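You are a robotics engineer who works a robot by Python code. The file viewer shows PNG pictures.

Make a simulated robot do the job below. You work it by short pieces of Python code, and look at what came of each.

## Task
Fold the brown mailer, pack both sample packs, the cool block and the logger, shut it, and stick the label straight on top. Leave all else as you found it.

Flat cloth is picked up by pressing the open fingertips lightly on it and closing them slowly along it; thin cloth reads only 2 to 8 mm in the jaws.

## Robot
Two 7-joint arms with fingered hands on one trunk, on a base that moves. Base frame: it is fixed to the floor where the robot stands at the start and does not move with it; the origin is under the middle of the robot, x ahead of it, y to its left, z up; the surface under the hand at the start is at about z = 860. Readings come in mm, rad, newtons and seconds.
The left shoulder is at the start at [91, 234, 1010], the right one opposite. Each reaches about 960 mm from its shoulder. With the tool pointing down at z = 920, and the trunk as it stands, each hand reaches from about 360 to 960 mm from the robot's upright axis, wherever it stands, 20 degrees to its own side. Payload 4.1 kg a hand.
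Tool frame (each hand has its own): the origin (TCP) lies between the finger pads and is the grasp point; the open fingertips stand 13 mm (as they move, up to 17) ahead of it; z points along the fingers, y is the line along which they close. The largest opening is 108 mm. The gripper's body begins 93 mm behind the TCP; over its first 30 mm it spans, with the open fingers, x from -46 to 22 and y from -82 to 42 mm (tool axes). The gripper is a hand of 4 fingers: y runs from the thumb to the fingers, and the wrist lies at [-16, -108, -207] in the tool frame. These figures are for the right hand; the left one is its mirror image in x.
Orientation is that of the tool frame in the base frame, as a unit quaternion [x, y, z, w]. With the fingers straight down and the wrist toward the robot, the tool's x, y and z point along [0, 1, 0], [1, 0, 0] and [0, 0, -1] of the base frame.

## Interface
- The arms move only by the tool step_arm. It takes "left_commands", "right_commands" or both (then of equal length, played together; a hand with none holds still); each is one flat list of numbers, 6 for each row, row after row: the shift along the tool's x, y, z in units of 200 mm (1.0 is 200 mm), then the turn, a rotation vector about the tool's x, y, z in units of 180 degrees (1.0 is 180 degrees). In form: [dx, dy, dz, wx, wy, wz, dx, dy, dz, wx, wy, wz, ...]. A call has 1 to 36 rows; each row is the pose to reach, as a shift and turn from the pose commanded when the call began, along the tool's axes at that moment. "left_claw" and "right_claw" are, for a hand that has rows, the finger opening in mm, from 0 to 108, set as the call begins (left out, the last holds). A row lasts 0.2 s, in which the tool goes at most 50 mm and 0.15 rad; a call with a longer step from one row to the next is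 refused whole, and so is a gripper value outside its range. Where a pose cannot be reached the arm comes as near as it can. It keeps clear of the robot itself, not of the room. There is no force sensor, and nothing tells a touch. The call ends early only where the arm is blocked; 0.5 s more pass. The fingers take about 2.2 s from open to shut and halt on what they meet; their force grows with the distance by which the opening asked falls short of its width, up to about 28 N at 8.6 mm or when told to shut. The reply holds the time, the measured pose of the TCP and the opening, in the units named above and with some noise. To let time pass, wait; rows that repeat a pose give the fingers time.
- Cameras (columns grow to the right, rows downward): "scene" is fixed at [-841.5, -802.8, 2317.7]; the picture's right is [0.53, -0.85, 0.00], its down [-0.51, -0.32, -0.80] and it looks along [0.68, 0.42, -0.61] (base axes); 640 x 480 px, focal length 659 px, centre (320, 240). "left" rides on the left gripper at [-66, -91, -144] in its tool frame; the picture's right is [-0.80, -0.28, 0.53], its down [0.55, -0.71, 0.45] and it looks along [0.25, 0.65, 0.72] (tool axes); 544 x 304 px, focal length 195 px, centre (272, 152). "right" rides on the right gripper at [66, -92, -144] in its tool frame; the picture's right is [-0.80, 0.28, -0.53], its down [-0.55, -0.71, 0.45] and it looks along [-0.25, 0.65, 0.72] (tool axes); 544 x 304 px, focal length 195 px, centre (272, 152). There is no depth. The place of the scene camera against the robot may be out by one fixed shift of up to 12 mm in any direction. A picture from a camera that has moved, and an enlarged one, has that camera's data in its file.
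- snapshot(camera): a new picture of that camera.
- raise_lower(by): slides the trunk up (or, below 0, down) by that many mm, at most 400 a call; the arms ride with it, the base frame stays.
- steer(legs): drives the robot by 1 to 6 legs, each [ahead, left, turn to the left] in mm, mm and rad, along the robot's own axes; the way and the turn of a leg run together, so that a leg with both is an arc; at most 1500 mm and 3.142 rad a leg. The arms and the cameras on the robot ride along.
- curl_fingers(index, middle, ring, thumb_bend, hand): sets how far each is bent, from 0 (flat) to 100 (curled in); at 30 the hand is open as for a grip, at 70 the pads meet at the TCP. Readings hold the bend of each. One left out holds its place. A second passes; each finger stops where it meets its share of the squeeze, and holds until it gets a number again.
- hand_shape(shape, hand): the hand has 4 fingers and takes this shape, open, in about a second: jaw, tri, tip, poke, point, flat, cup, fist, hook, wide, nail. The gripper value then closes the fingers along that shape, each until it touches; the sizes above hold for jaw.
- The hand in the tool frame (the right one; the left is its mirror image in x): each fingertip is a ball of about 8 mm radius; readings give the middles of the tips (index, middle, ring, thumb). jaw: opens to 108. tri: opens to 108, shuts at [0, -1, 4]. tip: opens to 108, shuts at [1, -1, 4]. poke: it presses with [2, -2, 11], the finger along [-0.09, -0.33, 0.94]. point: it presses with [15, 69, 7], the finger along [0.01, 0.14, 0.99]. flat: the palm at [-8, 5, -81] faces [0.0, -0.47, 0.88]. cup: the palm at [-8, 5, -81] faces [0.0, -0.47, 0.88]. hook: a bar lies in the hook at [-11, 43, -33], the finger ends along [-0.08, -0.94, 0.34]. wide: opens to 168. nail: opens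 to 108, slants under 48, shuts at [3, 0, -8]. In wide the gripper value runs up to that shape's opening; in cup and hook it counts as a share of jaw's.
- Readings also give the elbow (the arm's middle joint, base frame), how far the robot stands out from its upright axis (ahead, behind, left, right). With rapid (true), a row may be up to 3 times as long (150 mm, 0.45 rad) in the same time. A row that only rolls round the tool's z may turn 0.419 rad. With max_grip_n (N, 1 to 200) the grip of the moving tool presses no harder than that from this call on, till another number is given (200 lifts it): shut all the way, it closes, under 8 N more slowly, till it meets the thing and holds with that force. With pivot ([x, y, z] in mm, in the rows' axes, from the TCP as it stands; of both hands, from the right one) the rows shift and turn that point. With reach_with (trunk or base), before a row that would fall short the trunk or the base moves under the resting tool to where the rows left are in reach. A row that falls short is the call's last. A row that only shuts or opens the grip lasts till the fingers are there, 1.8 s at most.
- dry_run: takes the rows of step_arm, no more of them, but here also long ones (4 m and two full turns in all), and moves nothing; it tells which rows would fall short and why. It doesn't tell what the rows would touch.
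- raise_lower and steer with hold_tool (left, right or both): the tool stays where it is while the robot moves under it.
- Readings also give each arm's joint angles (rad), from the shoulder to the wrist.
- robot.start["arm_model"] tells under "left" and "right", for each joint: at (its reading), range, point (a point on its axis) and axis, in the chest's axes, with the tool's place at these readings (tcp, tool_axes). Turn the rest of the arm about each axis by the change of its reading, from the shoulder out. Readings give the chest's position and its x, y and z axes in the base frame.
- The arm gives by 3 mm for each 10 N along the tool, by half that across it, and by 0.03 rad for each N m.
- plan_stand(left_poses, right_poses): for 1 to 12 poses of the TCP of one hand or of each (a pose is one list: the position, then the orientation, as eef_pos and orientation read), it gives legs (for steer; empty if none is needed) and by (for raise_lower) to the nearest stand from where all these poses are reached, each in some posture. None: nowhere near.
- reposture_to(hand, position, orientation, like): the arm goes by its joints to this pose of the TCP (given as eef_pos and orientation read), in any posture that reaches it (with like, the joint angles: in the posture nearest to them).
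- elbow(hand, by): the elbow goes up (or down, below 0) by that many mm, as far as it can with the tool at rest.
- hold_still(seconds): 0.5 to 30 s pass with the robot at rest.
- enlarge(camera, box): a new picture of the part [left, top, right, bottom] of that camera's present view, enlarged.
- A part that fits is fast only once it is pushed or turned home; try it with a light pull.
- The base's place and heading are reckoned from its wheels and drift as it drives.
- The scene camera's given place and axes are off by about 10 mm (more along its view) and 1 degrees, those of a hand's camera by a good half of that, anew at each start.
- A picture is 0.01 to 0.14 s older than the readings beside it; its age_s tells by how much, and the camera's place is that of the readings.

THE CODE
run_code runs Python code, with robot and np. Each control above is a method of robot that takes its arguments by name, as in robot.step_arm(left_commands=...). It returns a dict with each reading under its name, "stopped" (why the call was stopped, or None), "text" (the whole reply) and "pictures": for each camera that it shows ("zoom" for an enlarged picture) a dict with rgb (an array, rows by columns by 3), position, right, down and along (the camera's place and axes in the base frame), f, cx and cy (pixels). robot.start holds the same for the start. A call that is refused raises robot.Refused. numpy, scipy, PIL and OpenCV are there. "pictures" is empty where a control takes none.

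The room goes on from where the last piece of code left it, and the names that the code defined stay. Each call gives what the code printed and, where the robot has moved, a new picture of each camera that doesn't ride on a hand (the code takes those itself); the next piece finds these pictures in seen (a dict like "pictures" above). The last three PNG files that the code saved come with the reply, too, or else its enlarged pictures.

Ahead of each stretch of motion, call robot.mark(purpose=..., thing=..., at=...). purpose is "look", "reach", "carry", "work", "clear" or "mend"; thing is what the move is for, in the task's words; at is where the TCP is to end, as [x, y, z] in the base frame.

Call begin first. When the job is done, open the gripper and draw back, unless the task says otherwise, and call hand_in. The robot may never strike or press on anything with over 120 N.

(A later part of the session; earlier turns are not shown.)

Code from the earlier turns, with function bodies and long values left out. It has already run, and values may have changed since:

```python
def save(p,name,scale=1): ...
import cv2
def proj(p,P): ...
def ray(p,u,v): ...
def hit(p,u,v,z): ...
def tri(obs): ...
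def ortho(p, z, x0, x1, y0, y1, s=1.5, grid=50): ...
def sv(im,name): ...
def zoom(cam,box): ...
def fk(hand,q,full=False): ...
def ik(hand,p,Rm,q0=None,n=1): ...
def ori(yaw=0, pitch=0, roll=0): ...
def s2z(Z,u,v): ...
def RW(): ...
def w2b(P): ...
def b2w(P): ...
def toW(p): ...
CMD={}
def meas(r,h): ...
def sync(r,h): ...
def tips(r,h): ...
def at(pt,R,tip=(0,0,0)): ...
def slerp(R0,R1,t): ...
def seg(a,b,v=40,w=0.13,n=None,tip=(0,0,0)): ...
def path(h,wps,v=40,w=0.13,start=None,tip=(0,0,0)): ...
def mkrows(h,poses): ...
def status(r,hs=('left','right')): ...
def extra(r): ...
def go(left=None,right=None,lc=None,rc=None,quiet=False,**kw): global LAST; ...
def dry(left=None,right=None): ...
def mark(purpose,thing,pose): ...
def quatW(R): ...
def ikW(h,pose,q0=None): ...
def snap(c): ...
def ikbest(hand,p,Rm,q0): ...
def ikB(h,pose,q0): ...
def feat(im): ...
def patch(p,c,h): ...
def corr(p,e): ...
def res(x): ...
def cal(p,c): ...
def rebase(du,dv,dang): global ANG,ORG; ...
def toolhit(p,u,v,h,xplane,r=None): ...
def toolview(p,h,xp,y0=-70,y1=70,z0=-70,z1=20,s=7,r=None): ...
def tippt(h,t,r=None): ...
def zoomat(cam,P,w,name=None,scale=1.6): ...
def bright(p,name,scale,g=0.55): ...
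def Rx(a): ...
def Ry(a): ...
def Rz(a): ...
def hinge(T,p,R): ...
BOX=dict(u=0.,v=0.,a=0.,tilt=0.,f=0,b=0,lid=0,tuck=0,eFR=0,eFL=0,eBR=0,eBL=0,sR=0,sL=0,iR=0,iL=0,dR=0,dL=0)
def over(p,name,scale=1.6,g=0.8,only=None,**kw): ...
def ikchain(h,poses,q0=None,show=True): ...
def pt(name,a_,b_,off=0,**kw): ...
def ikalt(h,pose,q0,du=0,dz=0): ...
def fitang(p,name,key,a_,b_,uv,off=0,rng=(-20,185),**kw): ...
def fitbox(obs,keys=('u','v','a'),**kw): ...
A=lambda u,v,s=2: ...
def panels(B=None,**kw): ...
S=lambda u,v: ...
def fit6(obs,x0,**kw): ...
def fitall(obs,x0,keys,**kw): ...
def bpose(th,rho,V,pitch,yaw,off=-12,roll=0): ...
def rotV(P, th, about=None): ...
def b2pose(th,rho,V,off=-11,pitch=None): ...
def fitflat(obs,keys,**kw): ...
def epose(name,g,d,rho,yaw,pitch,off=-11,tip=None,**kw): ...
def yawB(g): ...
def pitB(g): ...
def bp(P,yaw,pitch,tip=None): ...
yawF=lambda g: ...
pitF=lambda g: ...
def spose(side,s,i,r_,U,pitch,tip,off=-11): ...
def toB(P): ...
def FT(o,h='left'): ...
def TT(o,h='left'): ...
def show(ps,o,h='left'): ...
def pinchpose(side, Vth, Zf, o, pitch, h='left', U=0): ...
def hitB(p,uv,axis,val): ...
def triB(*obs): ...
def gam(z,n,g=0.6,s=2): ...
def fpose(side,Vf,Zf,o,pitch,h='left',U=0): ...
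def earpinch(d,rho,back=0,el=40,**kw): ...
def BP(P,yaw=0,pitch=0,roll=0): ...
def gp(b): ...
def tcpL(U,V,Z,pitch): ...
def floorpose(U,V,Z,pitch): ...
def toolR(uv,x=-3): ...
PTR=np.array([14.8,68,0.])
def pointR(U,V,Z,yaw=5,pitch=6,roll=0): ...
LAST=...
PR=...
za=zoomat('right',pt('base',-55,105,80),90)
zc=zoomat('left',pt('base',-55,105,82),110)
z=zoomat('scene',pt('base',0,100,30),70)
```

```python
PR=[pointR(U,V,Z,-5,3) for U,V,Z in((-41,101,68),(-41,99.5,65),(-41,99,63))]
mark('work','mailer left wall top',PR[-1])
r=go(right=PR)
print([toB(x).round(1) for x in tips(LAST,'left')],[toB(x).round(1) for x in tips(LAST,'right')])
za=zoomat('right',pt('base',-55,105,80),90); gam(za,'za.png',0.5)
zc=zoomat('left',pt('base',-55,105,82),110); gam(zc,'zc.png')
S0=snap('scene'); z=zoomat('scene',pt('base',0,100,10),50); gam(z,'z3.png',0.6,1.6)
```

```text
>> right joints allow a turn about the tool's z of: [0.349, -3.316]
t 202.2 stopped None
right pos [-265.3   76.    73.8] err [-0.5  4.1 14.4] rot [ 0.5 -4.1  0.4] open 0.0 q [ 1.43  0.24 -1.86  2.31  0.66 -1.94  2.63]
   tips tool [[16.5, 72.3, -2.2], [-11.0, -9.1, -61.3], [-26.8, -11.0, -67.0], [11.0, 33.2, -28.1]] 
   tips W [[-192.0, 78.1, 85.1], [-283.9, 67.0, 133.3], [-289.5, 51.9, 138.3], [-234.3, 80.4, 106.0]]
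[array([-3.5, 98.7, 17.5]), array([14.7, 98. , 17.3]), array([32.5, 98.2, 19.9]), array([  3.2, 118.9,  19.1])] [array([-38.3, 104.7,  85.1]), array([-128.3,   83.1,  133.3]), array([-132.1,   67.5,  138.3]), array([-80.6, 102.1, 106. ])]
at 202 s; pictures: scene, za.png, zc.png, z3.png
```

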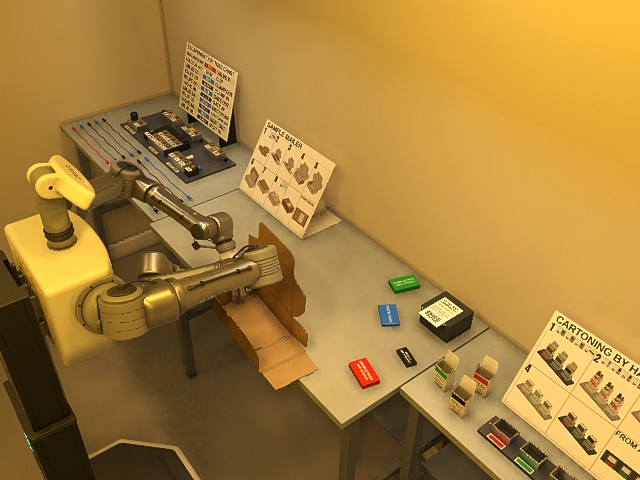

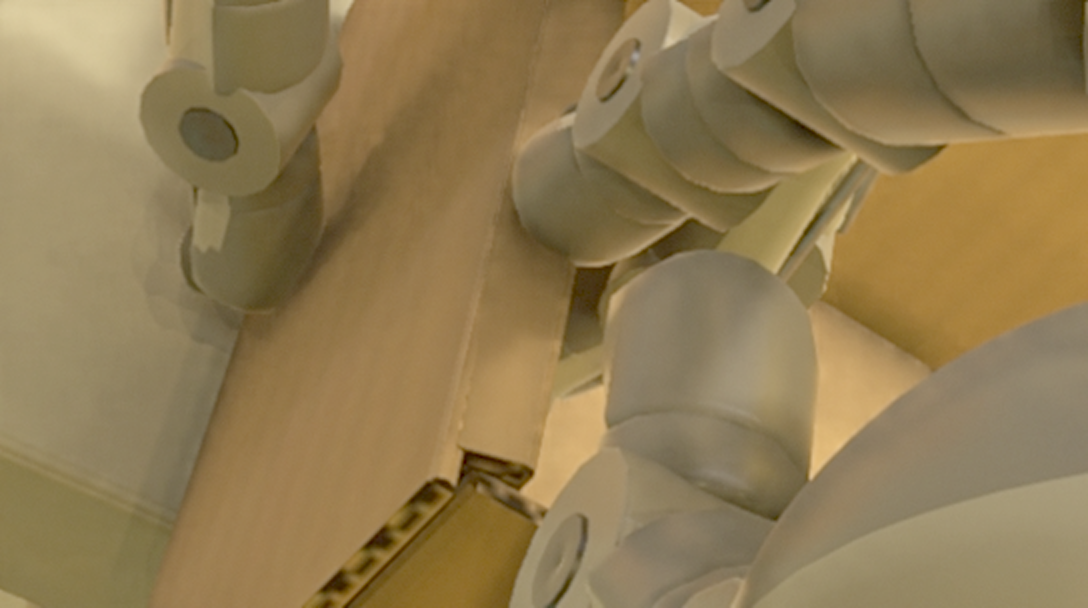

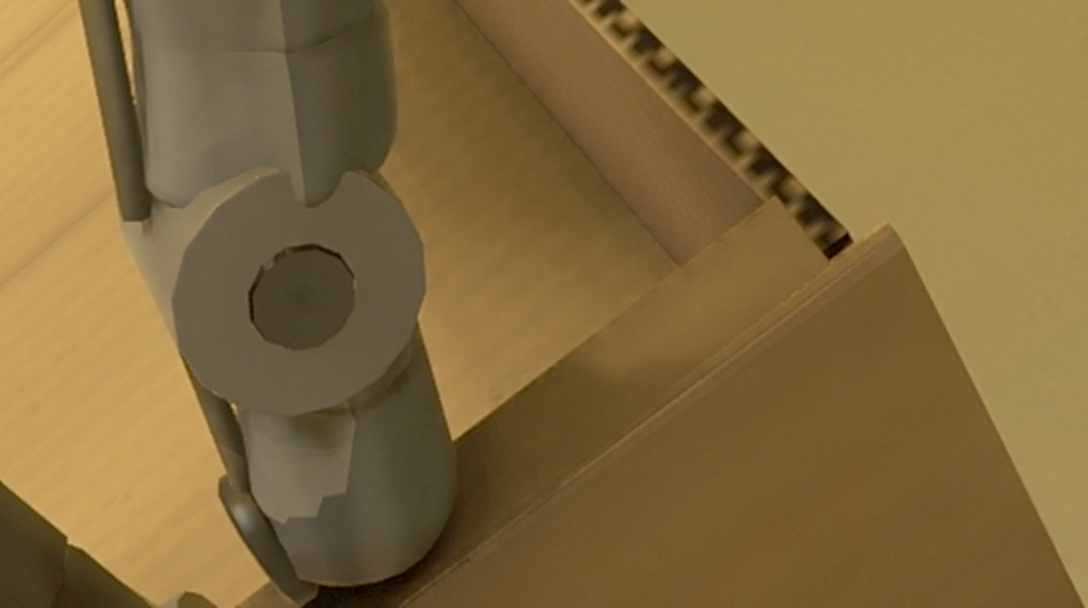

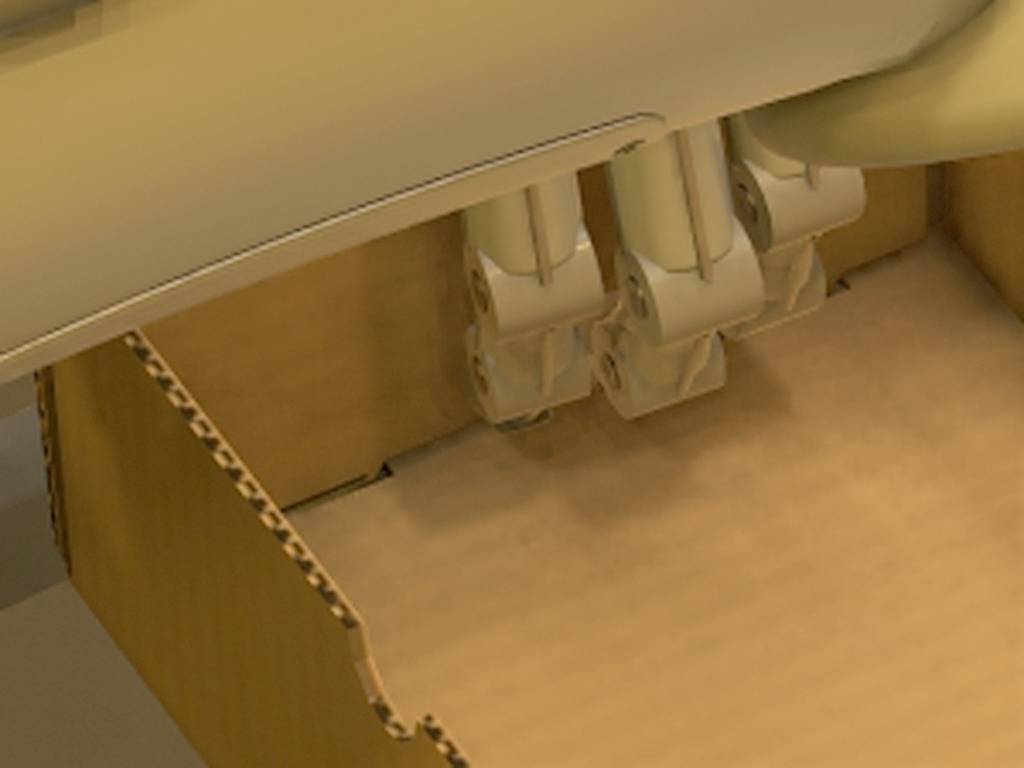

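```python
za=zoomat('right',pt('base',-70,105,77),46); gam(za,'za.png',0.5)
zc=zoomat('left',pt('base',-70,105,77),56); gam(zc,'zc.png',0.5)
zb=zoomat('left',pt('base',76,108,72),70); gam(zb,'zb.png',0.5)
```

```text
at 202 s; pictures: za.png, zc.png, zb.png
```

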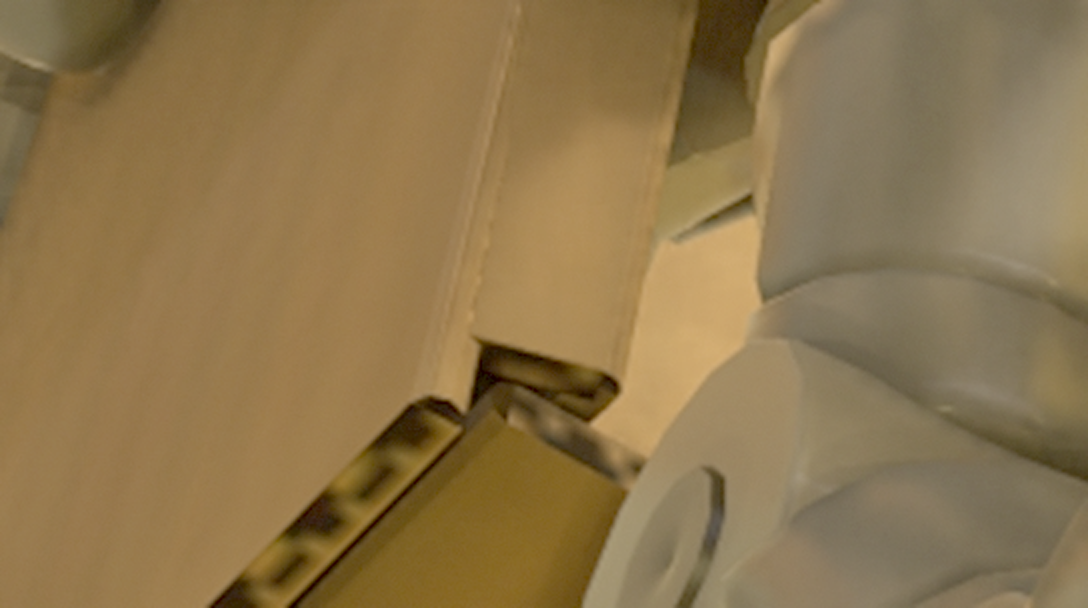

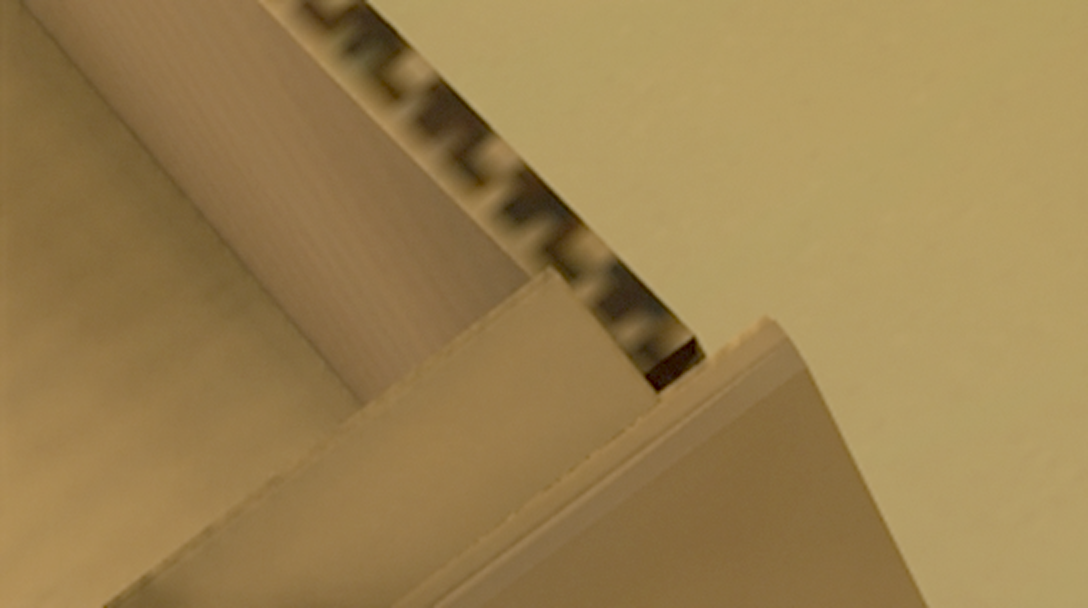

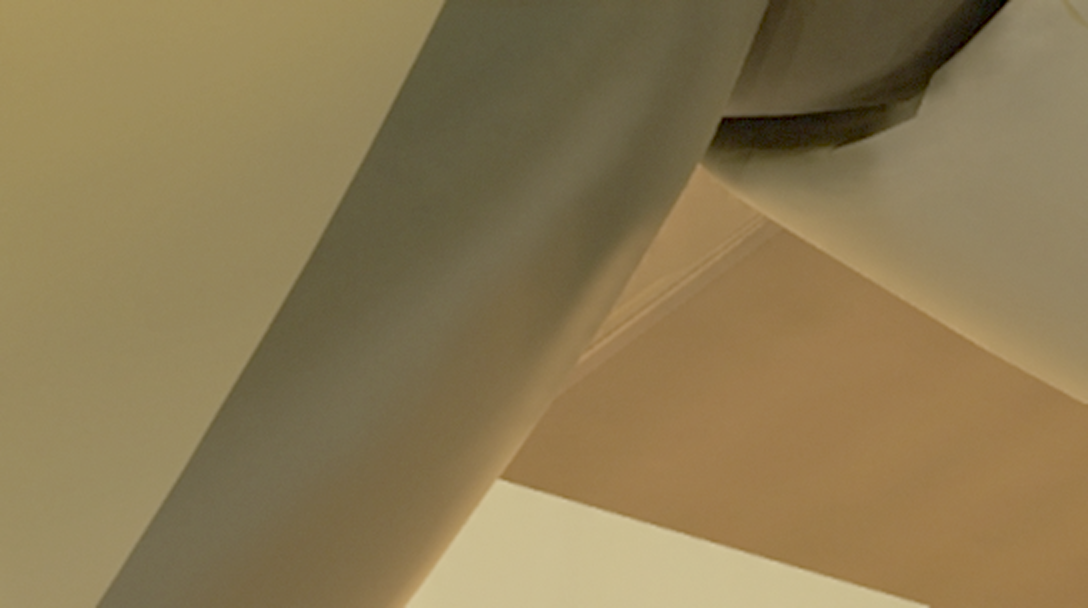

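```python
for n,a_,c_ in [('strip inner top',(610,374),(552,270)),('strip outer top',(477,339),(660,394)),('outer top chamfer',(432,397),(775,322)),('outer top out',(408,405),(806,366)),('fw top out',(503,418),(695,338))]:
    X,e=tri([(za,*A(*a_)),(zc,*A(*c_))]); print(n,toB(X).round(1),np.round(e,1),'| plane',hitB(za,A(*a_),0,-70.9))
print(toB(za['position']),toB(zc['position']))
S0=snap('scene'); z=zoomat('scene',pt('base',-30,106,3),24); gam(z,'z3.png',0.5,1.6)
z4=zoomat('scene',pt('base',55,106,3),24); gam(z4,'z4.png',0.5,1.6)
```

```text
strip inner top [-70.8 102.   78. ] [0.3 0.3] | plane [-70.9 101.9  78.5]
strip outer top [-71.1 107.8  75.9] [0.5 0.5] | plane [-70.9 107.5  76.2]
outer top chamfer [-75.3 108.9  75.9] [0.1 0.1] | plane [-70.9 107.1  71.7]
outer top out [-75.3 109.5  74.5] [0.4 0.4] | plane [-70.9 107.7  70.5]
fw top out [-73.4 105.1  74.7] [0.4 0.4] | plane [-70.9 104.   72.8]
[-213.60364271  161.55923723  212.50429273] [-56.59730256 212.39086317 158.49551991]
at 202 s; pictures: z3.png, z4.png
```

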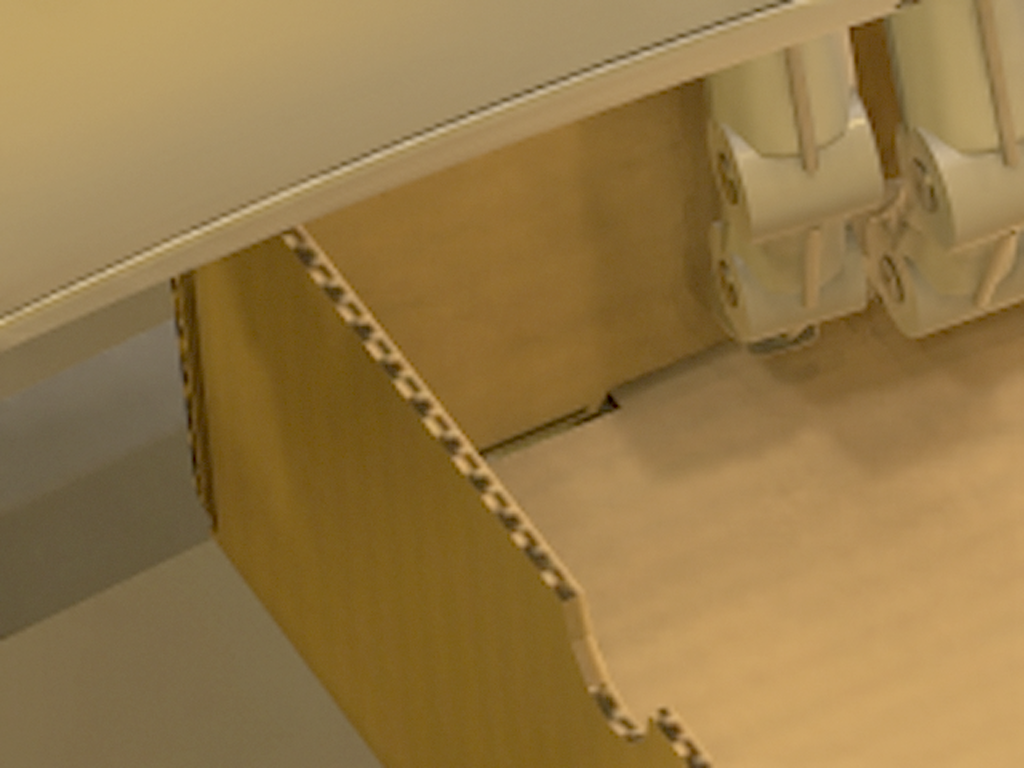

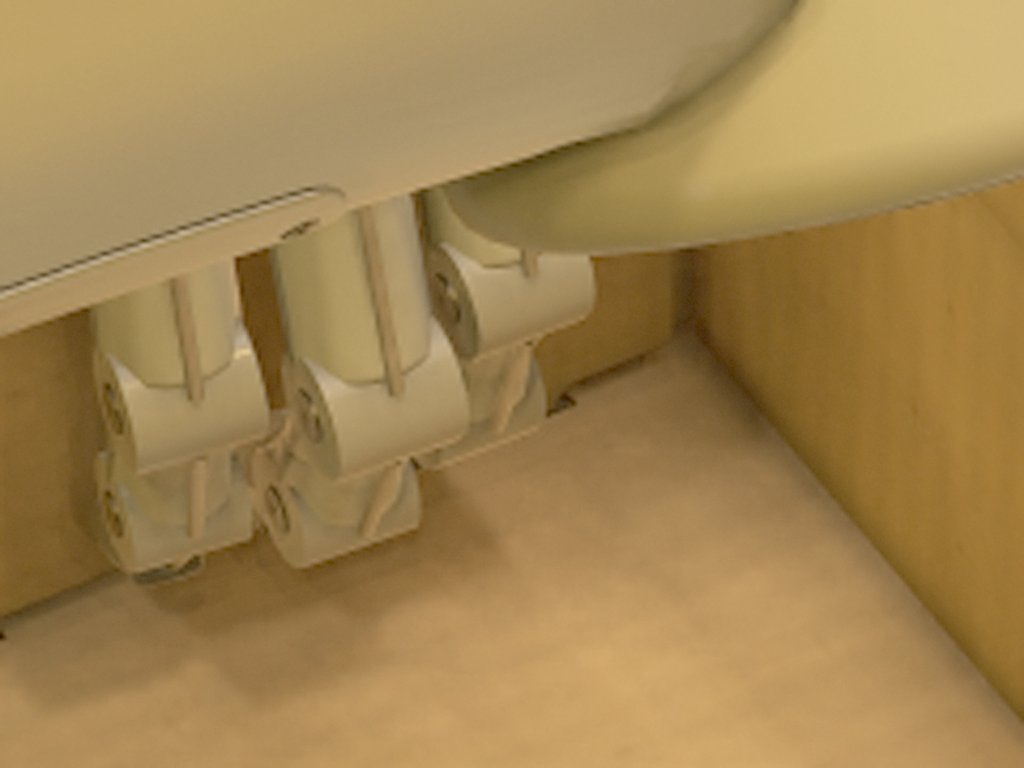

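```python
PR=[pointR(U,V,Z,-5,3) for U,V,Z in((-41,101,74),(-41,103,86),(-41,103,96))]
PL=[CMD['left'],tcpL(3,109.5,14,2),tcpL(3,109,19,2)]
mark('clear','mailer left wall top',PR[-1])
r=go(left=PL,right=PR)
za1=zoomat('right',pt('base',-70,105,77),46); zc1=zoomat('left',pt('base',-70,105,77),56)
mark('work','mailer left wall, check that the tabs hold',CMD['left'])
r=go(left=[CMD['left']],lc=26)
print([toB(x).round(1) for x in tips(LAST,'left')])
za=zoomat('right',pt('base',-70,105,77),46); zc=zoomat('left',pt('base',-70,105,77),56)
def side(a,b,n,g=0.5,s=1): sv(cv2.resize(np.clip(255*(np.concatenate([a['rgb'],b['rgb']],0)/255.)**g,0,255).astype(np.uint8),None,fx=s,fy=s,interpolation=cv2.INTER_CUBIC),n)
gam(za,'za.png',0.5); gam(zc,'zc.png',0.5)
S0=snap('scene'); z=zoomat('scene',pt('base',0,100,10),50); gam(z,'z3.png',0.6,1.6)
```

```text
>> left joints allow a turn about the tool's z of: [3.142, -1.047]
>> right joints allow a turn about the tool's z of: [0.349, -3.491]
t 204.1 stopped None
left pos [-149.    77.7   20.1] err [1.5 0.1 1.1] rot [-0.5  0.2  0.3] open 14.0 q [ 1.01  0.89 -1.31  1.98  1.53 -0.76 -0.53]
   tips tool [[-7.4, 14.2, 3.1], [9.9, 13.8, 2.3], [28.3, 12.7, -0.2], [-2.1, -4.5, 0.6]] 
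   tips W [[-157.9, 64.3, 17.6], [-140.7, 62.8, 18.4], [-122.3, 62.0, 20.8], [-150.6, 82.4, 19.3]]
right pos [-265.    75.6   93.4] err [-0.6 -0.3  1. ] rot [-0.2  0.3  0.1] open 103.5 q [ 1.5   0.27 -1.79  2.34  0.8  -1.87  2.63]
   tips tool [[15.3, 68.2, -0.2], [-11.0, -9.1, -61.3], [-26.8, -11.0, -67.0], [11.0, 33.2, -28.1]] 
   tips W [[-195.2, 77.0, 96.8], [-278.9, 67.5, 154.2], [-284.2, 52.4, 159.9], [-231.6, 80.2, 123.0]]
>> left joints allow a turn about the tool's z of: [3.142, -1.047]
t 205.6 stopped None
left pos [-149.9   78.1   20.4] err [0.6 0.5 1.4] rot [-0.5  0.1  0.4] open 27.9 q [ 1.01  0.9  -1.31  1.99  1.52 -0.76 -0.52]
   tips tool [[-7.7, 23.3, 4.2], [9.3, 20.9, 3.5], [27.7, 20.2, 0.5], [0.3, -15.9, 1.8]] 
   tips W [[-160.1, 55.7, 17.2], [-142.9, 56.2, 17.8], [-124.5, 55.1, 20.8], [-147.9, 93.8, 17.9]]
[array([-4. , 86.1, 17.2]), array([13. , 88.6, 17.8]), array([31.4, 89.6, 20.8]), array([  3.7, 125.4,  17.9])]
at 206 s; pictures: scene, za.png, zc.png, z3.png
```

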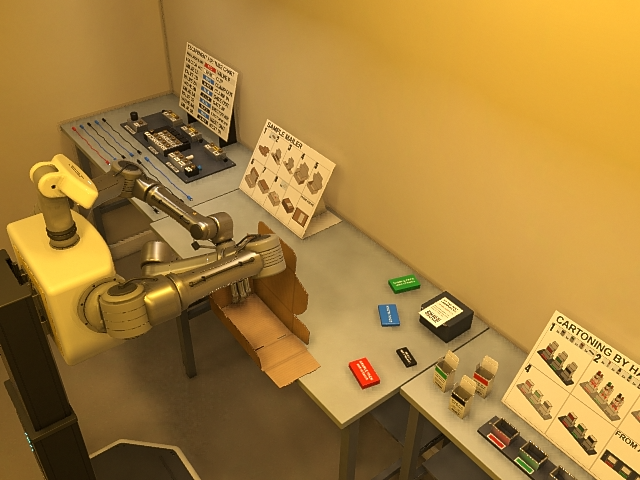

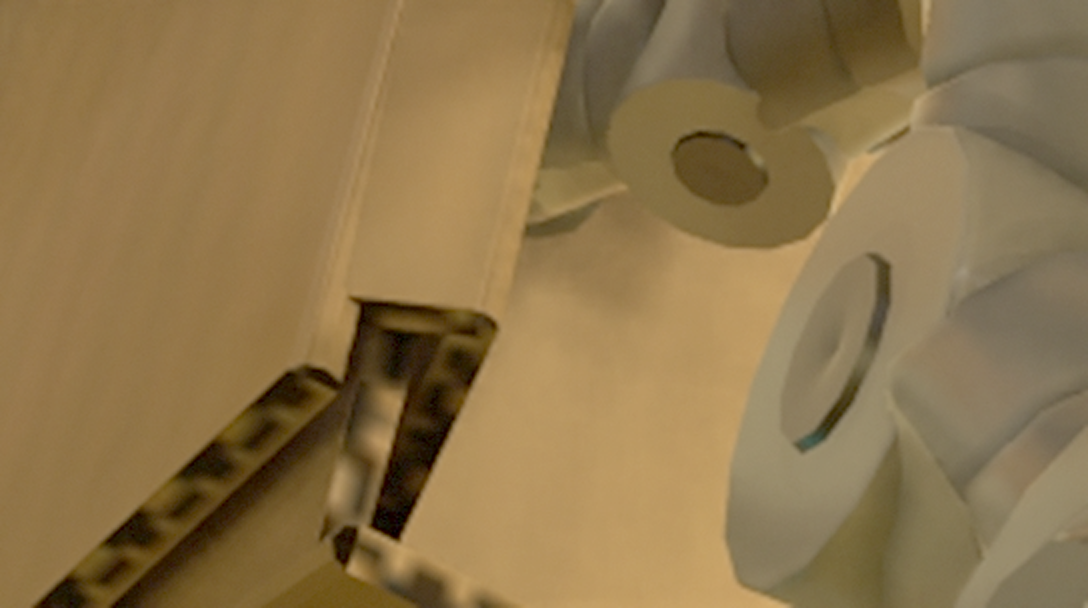

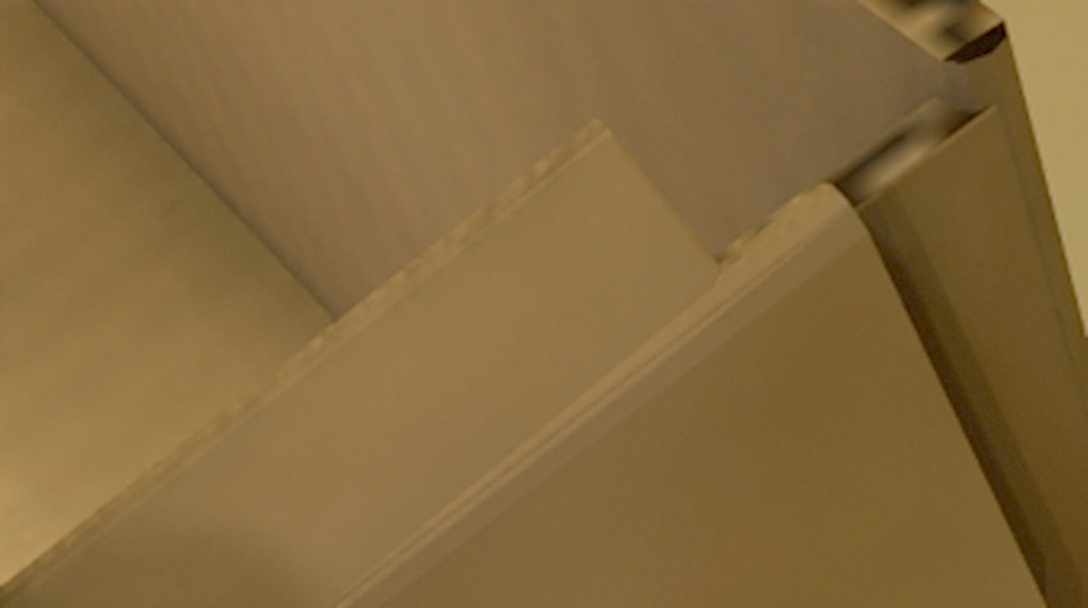

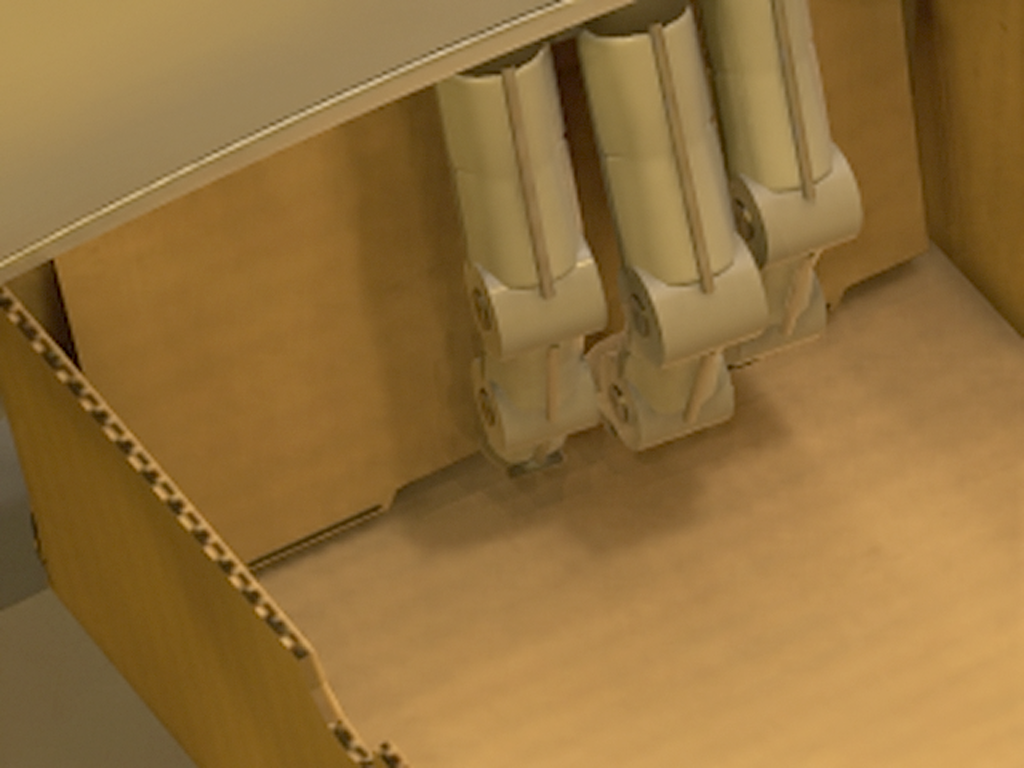

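```python
gam(za1,'za.png',0.5); gam(zc1,'zc.png',0.5)
zb=zoomat('left',pt('base',76,108,72),70)
S0=snap('scene'); z=zoomat('scene',pt('base',70,105,60),50); gam(z,'z3.png',0.6,1.6)
```

```text
at 206 s; pictures: za.png, zc.png, z3.png
```

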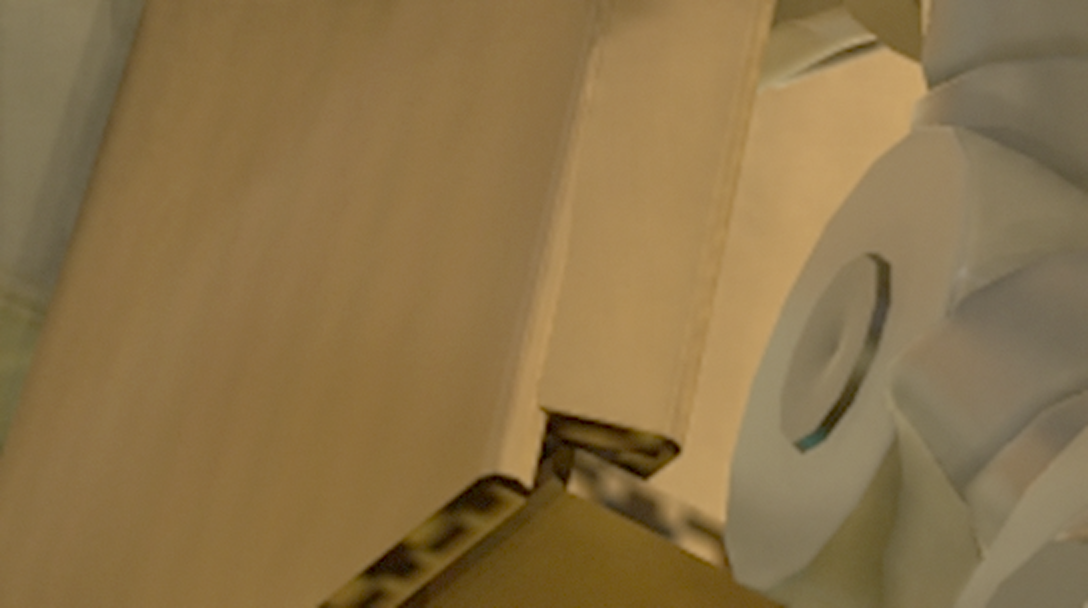

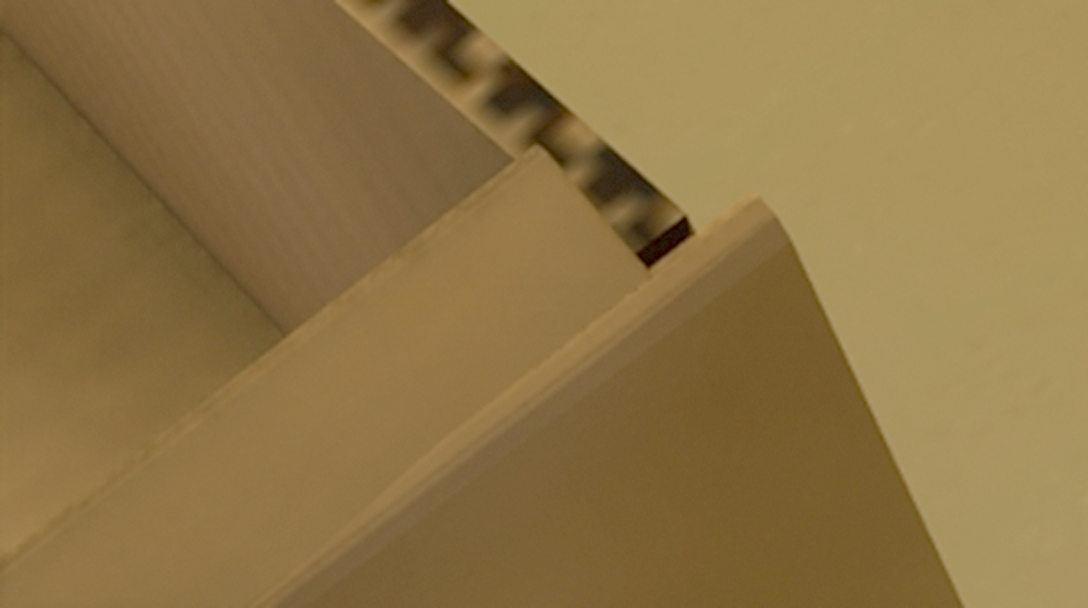

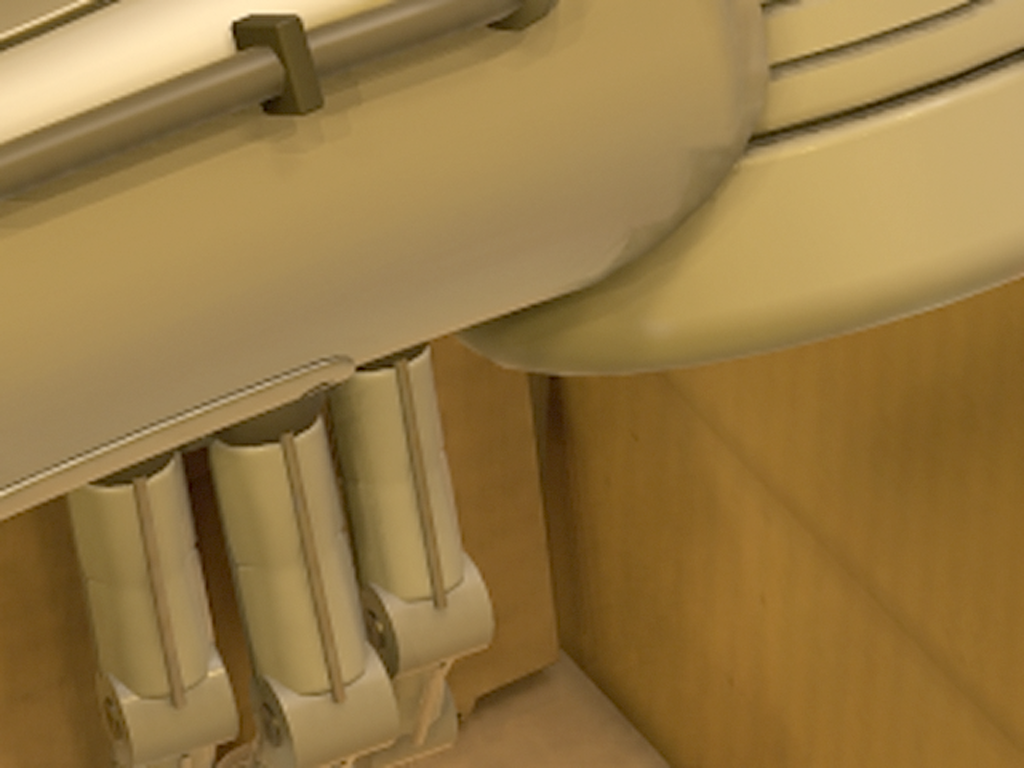

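```python
PL=[tcpL(3,109,20,2)]*5+[tcpL(3,108.7,13,2),tcpL(3,108.5,8,2),tcpL(3,108.5,3.5,2)]
wpR=[pointR(-70,103,100,-5,2),pointR(-104,105,92,-7,1),pointR(-108,106,67,-8,1)]
PR=path('right',wpR,v=20,tip=PTR); print(len(PR))
d=dry(left=PL,right=PR)
if 'every row' in d['text']:
    mark('mend','mailer left wall',PL[-1])
    r=go(left=PL,right=PR,lc=0,max_grip_n=15)
    print([toB(x).round(1) for x in tips(LAST,'left')],[toB(x).round(1) for x in tips(LAST,'right')])
    za=zoomat('right',pt('base',-75,105,70),70); gam(za,'za.png',0.5)
    zc=zoomat('left',pt('base',-80,105,72),110); gam(zc,'zc.png',0.5)
    S0=snap('scene'); z=zoomat('scene',pt('base',0,100,10),60); gam(z,'z3.png',0.6,1.6)
```

```text
6
dry: every row is in reach
left fingertips at the last pose, as now bent (base frame): [[333.0, 236.0, 862.0], [350.0, 228.0, 863.0], [366.0, 222.0, 865.0], [356.0, 263.0, 862.0]]
right fingertips at the last pose, as now bent (base frame): [[251.0, 299.0, 928.0], [172.0, 321.0, 987.0], [161.0, 310.0, 993.0], [220.0, 315.0, 956.0]]
>> left joints allow a turn about the tool's z of: [3.142, -1.222]
>> right joints allow a turn about the tool's z of: [0.175, -3.491]
t 208.9 stopped None
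left pos [-150.4   76.5   12.8] err [ 0.2 -0.6  9.3] rot [-1.1  0.1  0.3] open 16.4 q [ 1.    0.88 -1.31  1.97  1.53 -0.76 -0.55]
   tips tool [[-8.6, 13.9, 1.7], [9.9, 14.6, 2.9], [26.6, 16.1, -0.5], [-1.5, -7.4, 0.7]] 
   tips W [[-160.4, 63.5, 11.8], [-142.1, 60.8, 10.7], [-125.7, 57.6, 14.2], [-151.0, 84.0, 11.7]]
right pos [-328.5   91.1   66.9] err [2.1 0.9 1.1] rot [-0.4  0.2  0.1] open 103.5 q [ 1.5   0.11 -1.84  2.36  0.9  -1.92  2.85]
   tips tool [[14.7, 67.1, -0.2], [-11.0, -9.1, -61.3], [-26.8, -11.0, -67.0], [11.0, 33.2, -28.1]] 
   tips W [[-259.9, 88.5, 68.0], [-340.9, 83.5, 128.1], [-346.8, 68.7, 133.9], [-294.0, 93.8, 95.4]]
[array([-5.3, 93.9, 11.8]), array([13.2, 93.2, 10.7]), array([29.9, 92. , 14.2]), array([  1.7, 115.2,  11.7])] [array([-106.9,  107.2,   68. ]), array([-186.8,   92.9,  128.1]), array([-190.9,   77.6,  133.9]), array([-141.4,  108.5,   95.4])]
at 209 s; pictures: scene, za.png, zc.png, z3.png
```

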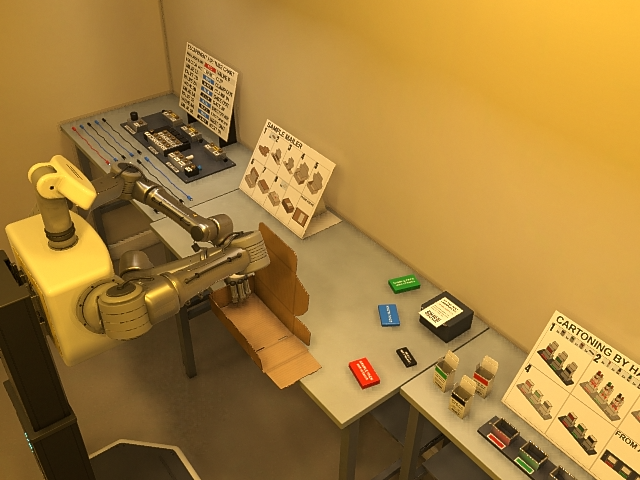

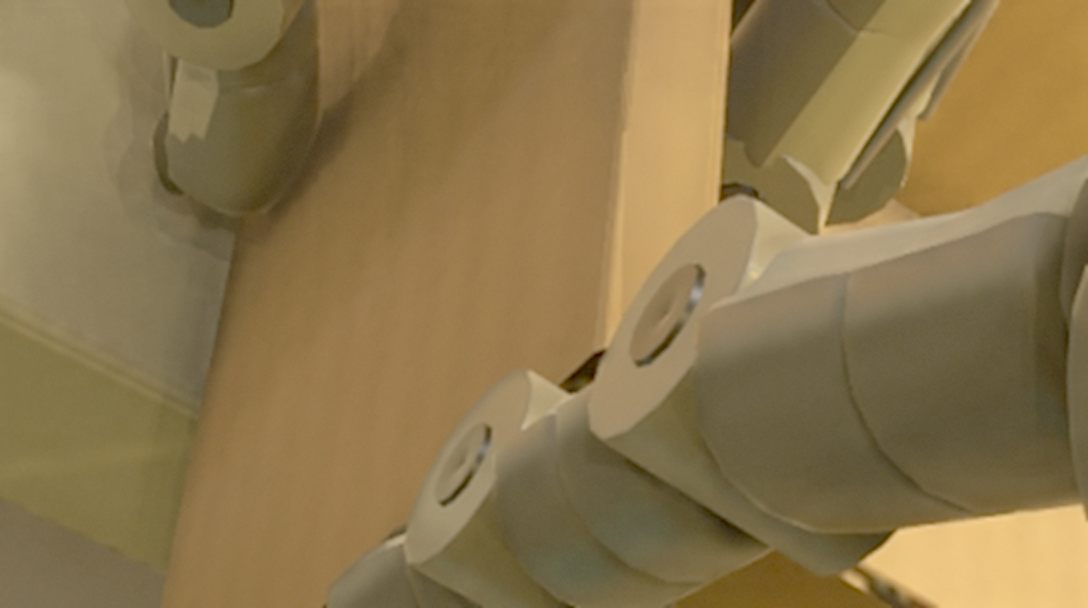

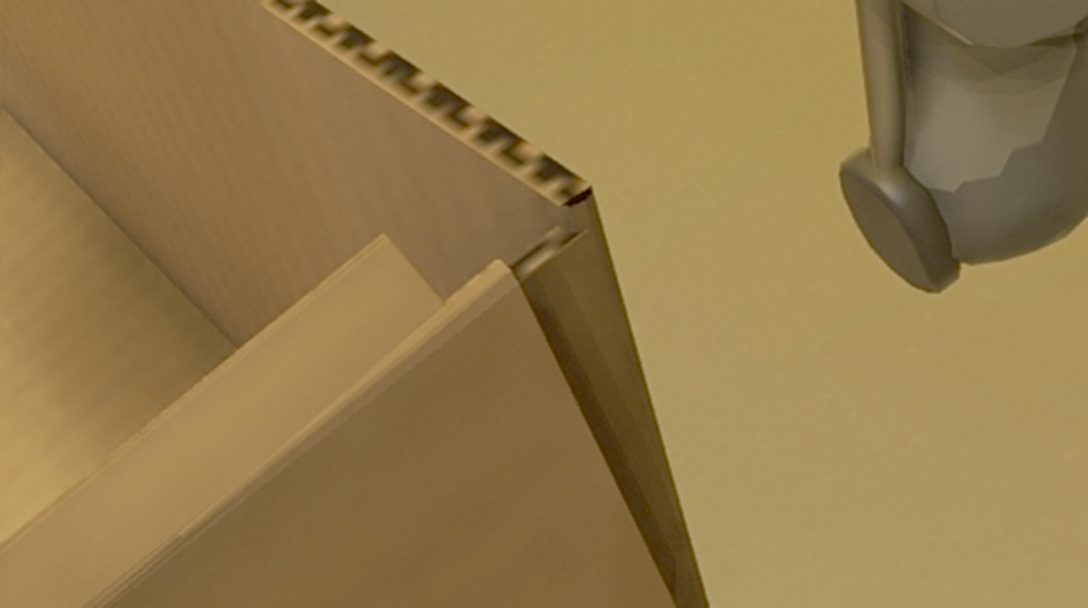

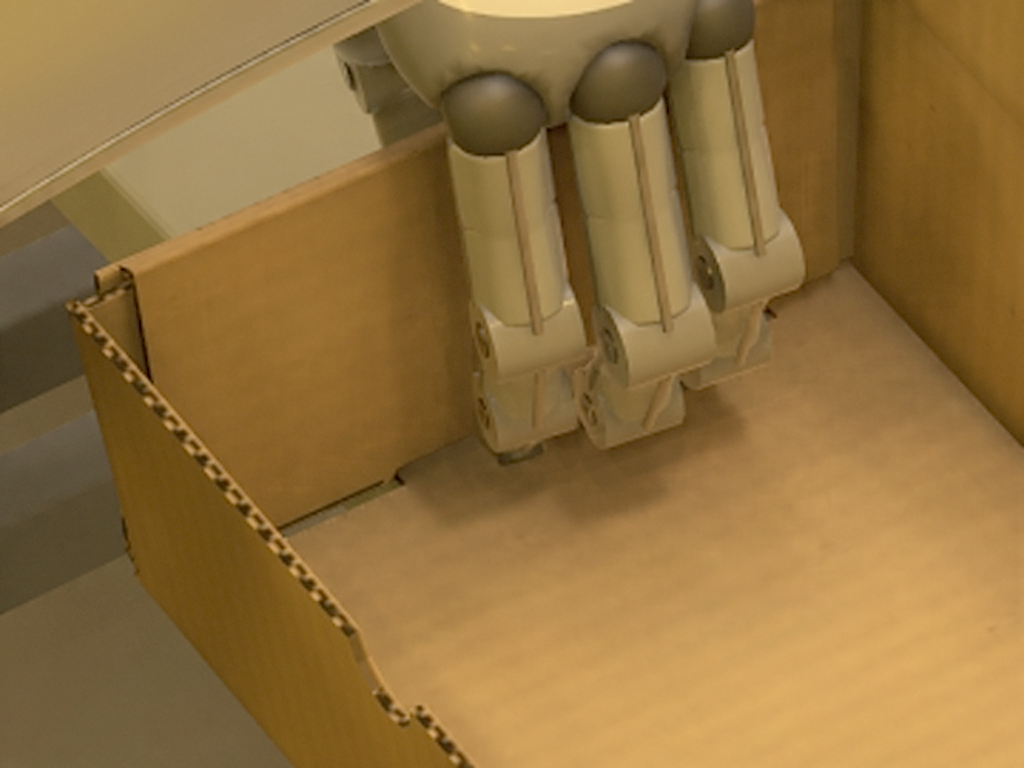

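```python
X,e=tri([(za,*A(600,352)),(zc,*A(510,266))]); Xc=toB(X); print(Xc.round(1),e)
print(hitB(zc,A(592,188),2,74.7),hitB(zc,A(386,234),2,79.5))
```

```text
[-79.9 101.7  75.6] [0.28058526746240636, 0.2805852674623648]
[-86.9  98.5  74.7] [-74.9  96.   79.5]
at 209 s; pictures: none, as the robot has not moved
```

```python
BOX.update(f=84,b=85,lid=0,iL=180)
zs=zoomat('scene',pt('base',0,-60,40),150); over(zs,'o1.png',1.6)
pl=cal(snap('left'),'left'); pr=cal(snap('right'),'right')
over(pl,'o2.png',2,g=0.6); over(pr,'o3.png',2,g=0.7)
```

```text
at 209 s; pictures: o1.png, o2.png, o3.png
```

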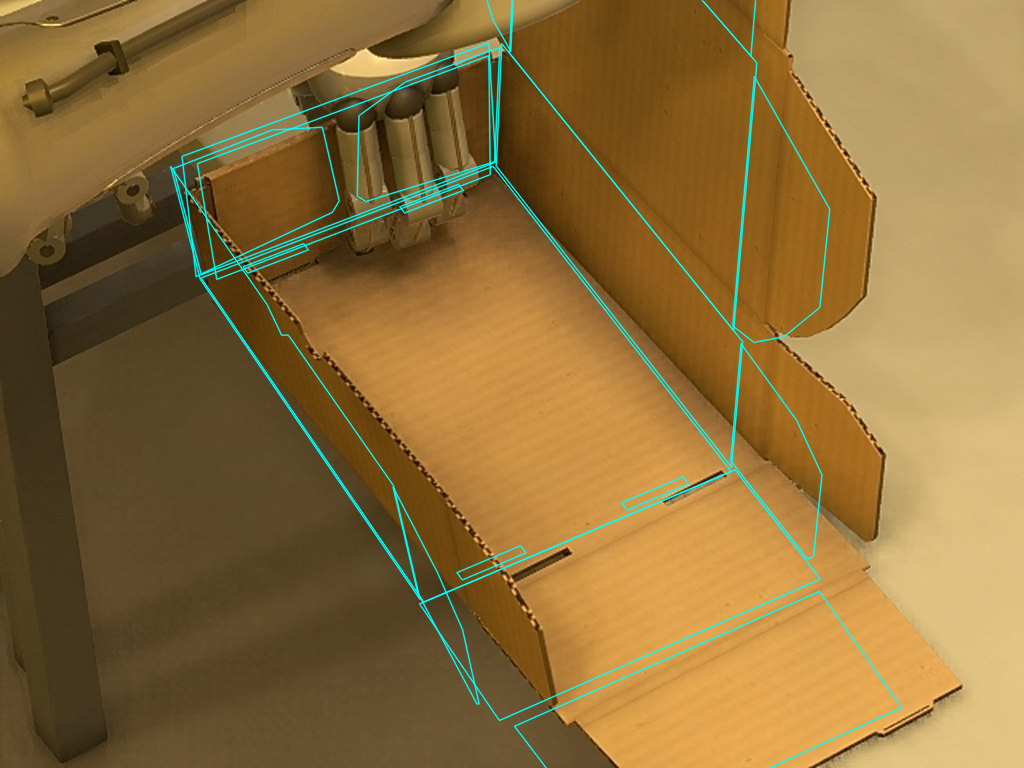

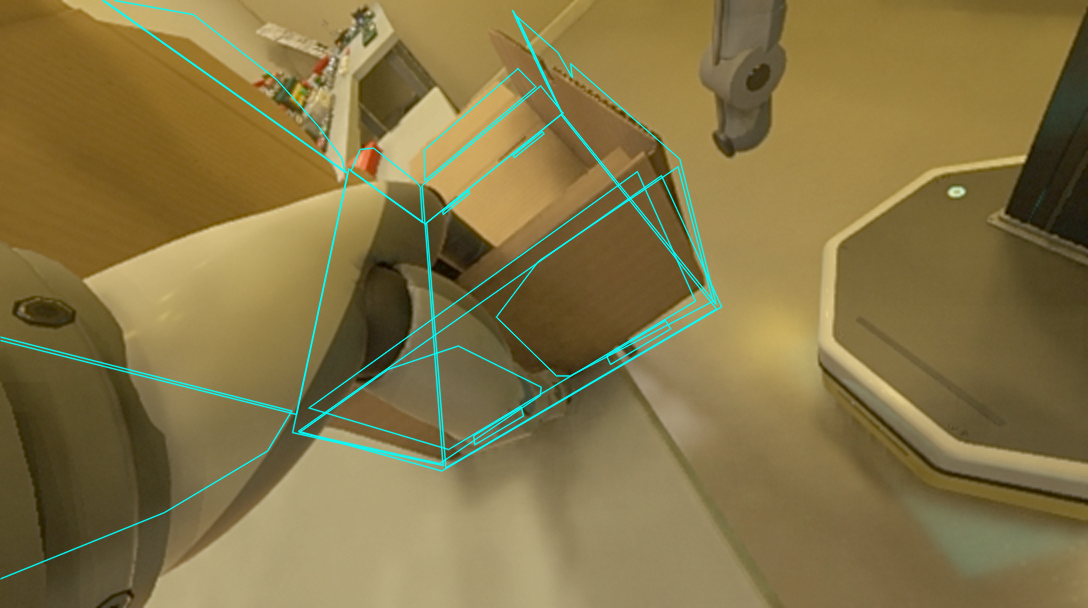

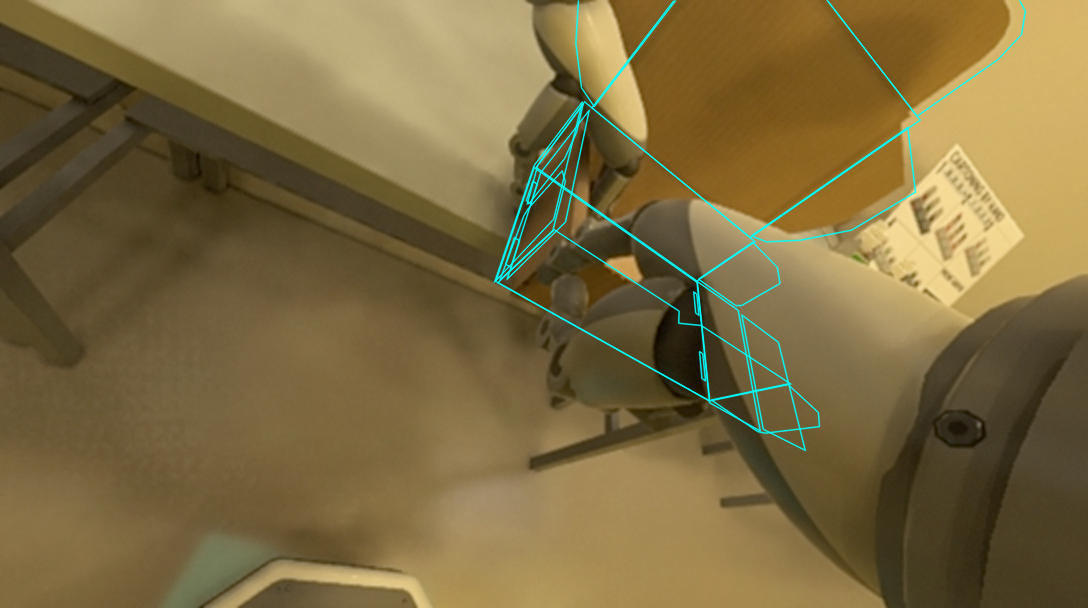

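```python
obs=[(zs,'base',56,-111,S(723,473)),(zs,'base',25,-111,S(665,501)),(zs,'base',-25,-111,S(571,551)),(zs,'sR',78,-192,S(866,569)),(zs,'iR',71,-272,S(961,686)),(zs,'sR',-78,-192,S(568,722)),
     (zs,'f',-151,115,S(188,190)),(zs,'b',151,-115,S(779,335)),(zs,'lid',301,-107,S(790,52)),(zs,'eBR',133,-186.5,S(884,455)),(zs,'eFR',-133,-186.5,S(541,627)),
     (pl,'base',-78,118,A(707,287)),(pl,'f',-151,115,A(661,138)),(zc,'sL',-78,192,A(505,263)),(za,'sL',-78,192,A(605,352))]
XcW=X.copy()
d=fitbox(obs,keys=('u','v','a','f','b','lid','eBR','eFR','sL')); BOX.update(d)
print(toB(XcW).round(1),[toB(x).round(1) for x in tips(LAST,'left')],[toB(x).round(1) for x in tips(LAST,'right')])
over(zs,'o1.png',1.6); over(pl,'o2.png',2,g=0.6)
```

```text
{'u': np.float64(-159.6), 'v': np.float64(-41.4), 'a': np.float64(-2.3), 'f': np.float64(83.0), 'b': np.float64(83.7), 'lid': np.float64(1.4), 'eBR': np.float64(-6.7), 'eFR': np.float64(-0.2), 'sL': np.float64(87.7)} res [0.2 0.6 1.5 2.6 0.5 2.1 1.9 0.7 1.1 0.3 0.3 3.6 2.3 0.8 2.5]
[-78.9 118.2  75.6] [array([ -5.1, 104.8,  11.8]), array([ 13.3, 102.8,  10.7]), array([ 29.9, 100.3,  14.2]), array([  3.5, 125.6,  11.7])] [array([-105.4,  125.7,   68. ]), array([-186.2,  117.4,  128.1]), array([-191.5,  102.4,  133.9]), array([-139.7,  129.6,   95.4])]
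at 209 s; pictures: o1.png, o2.png
```

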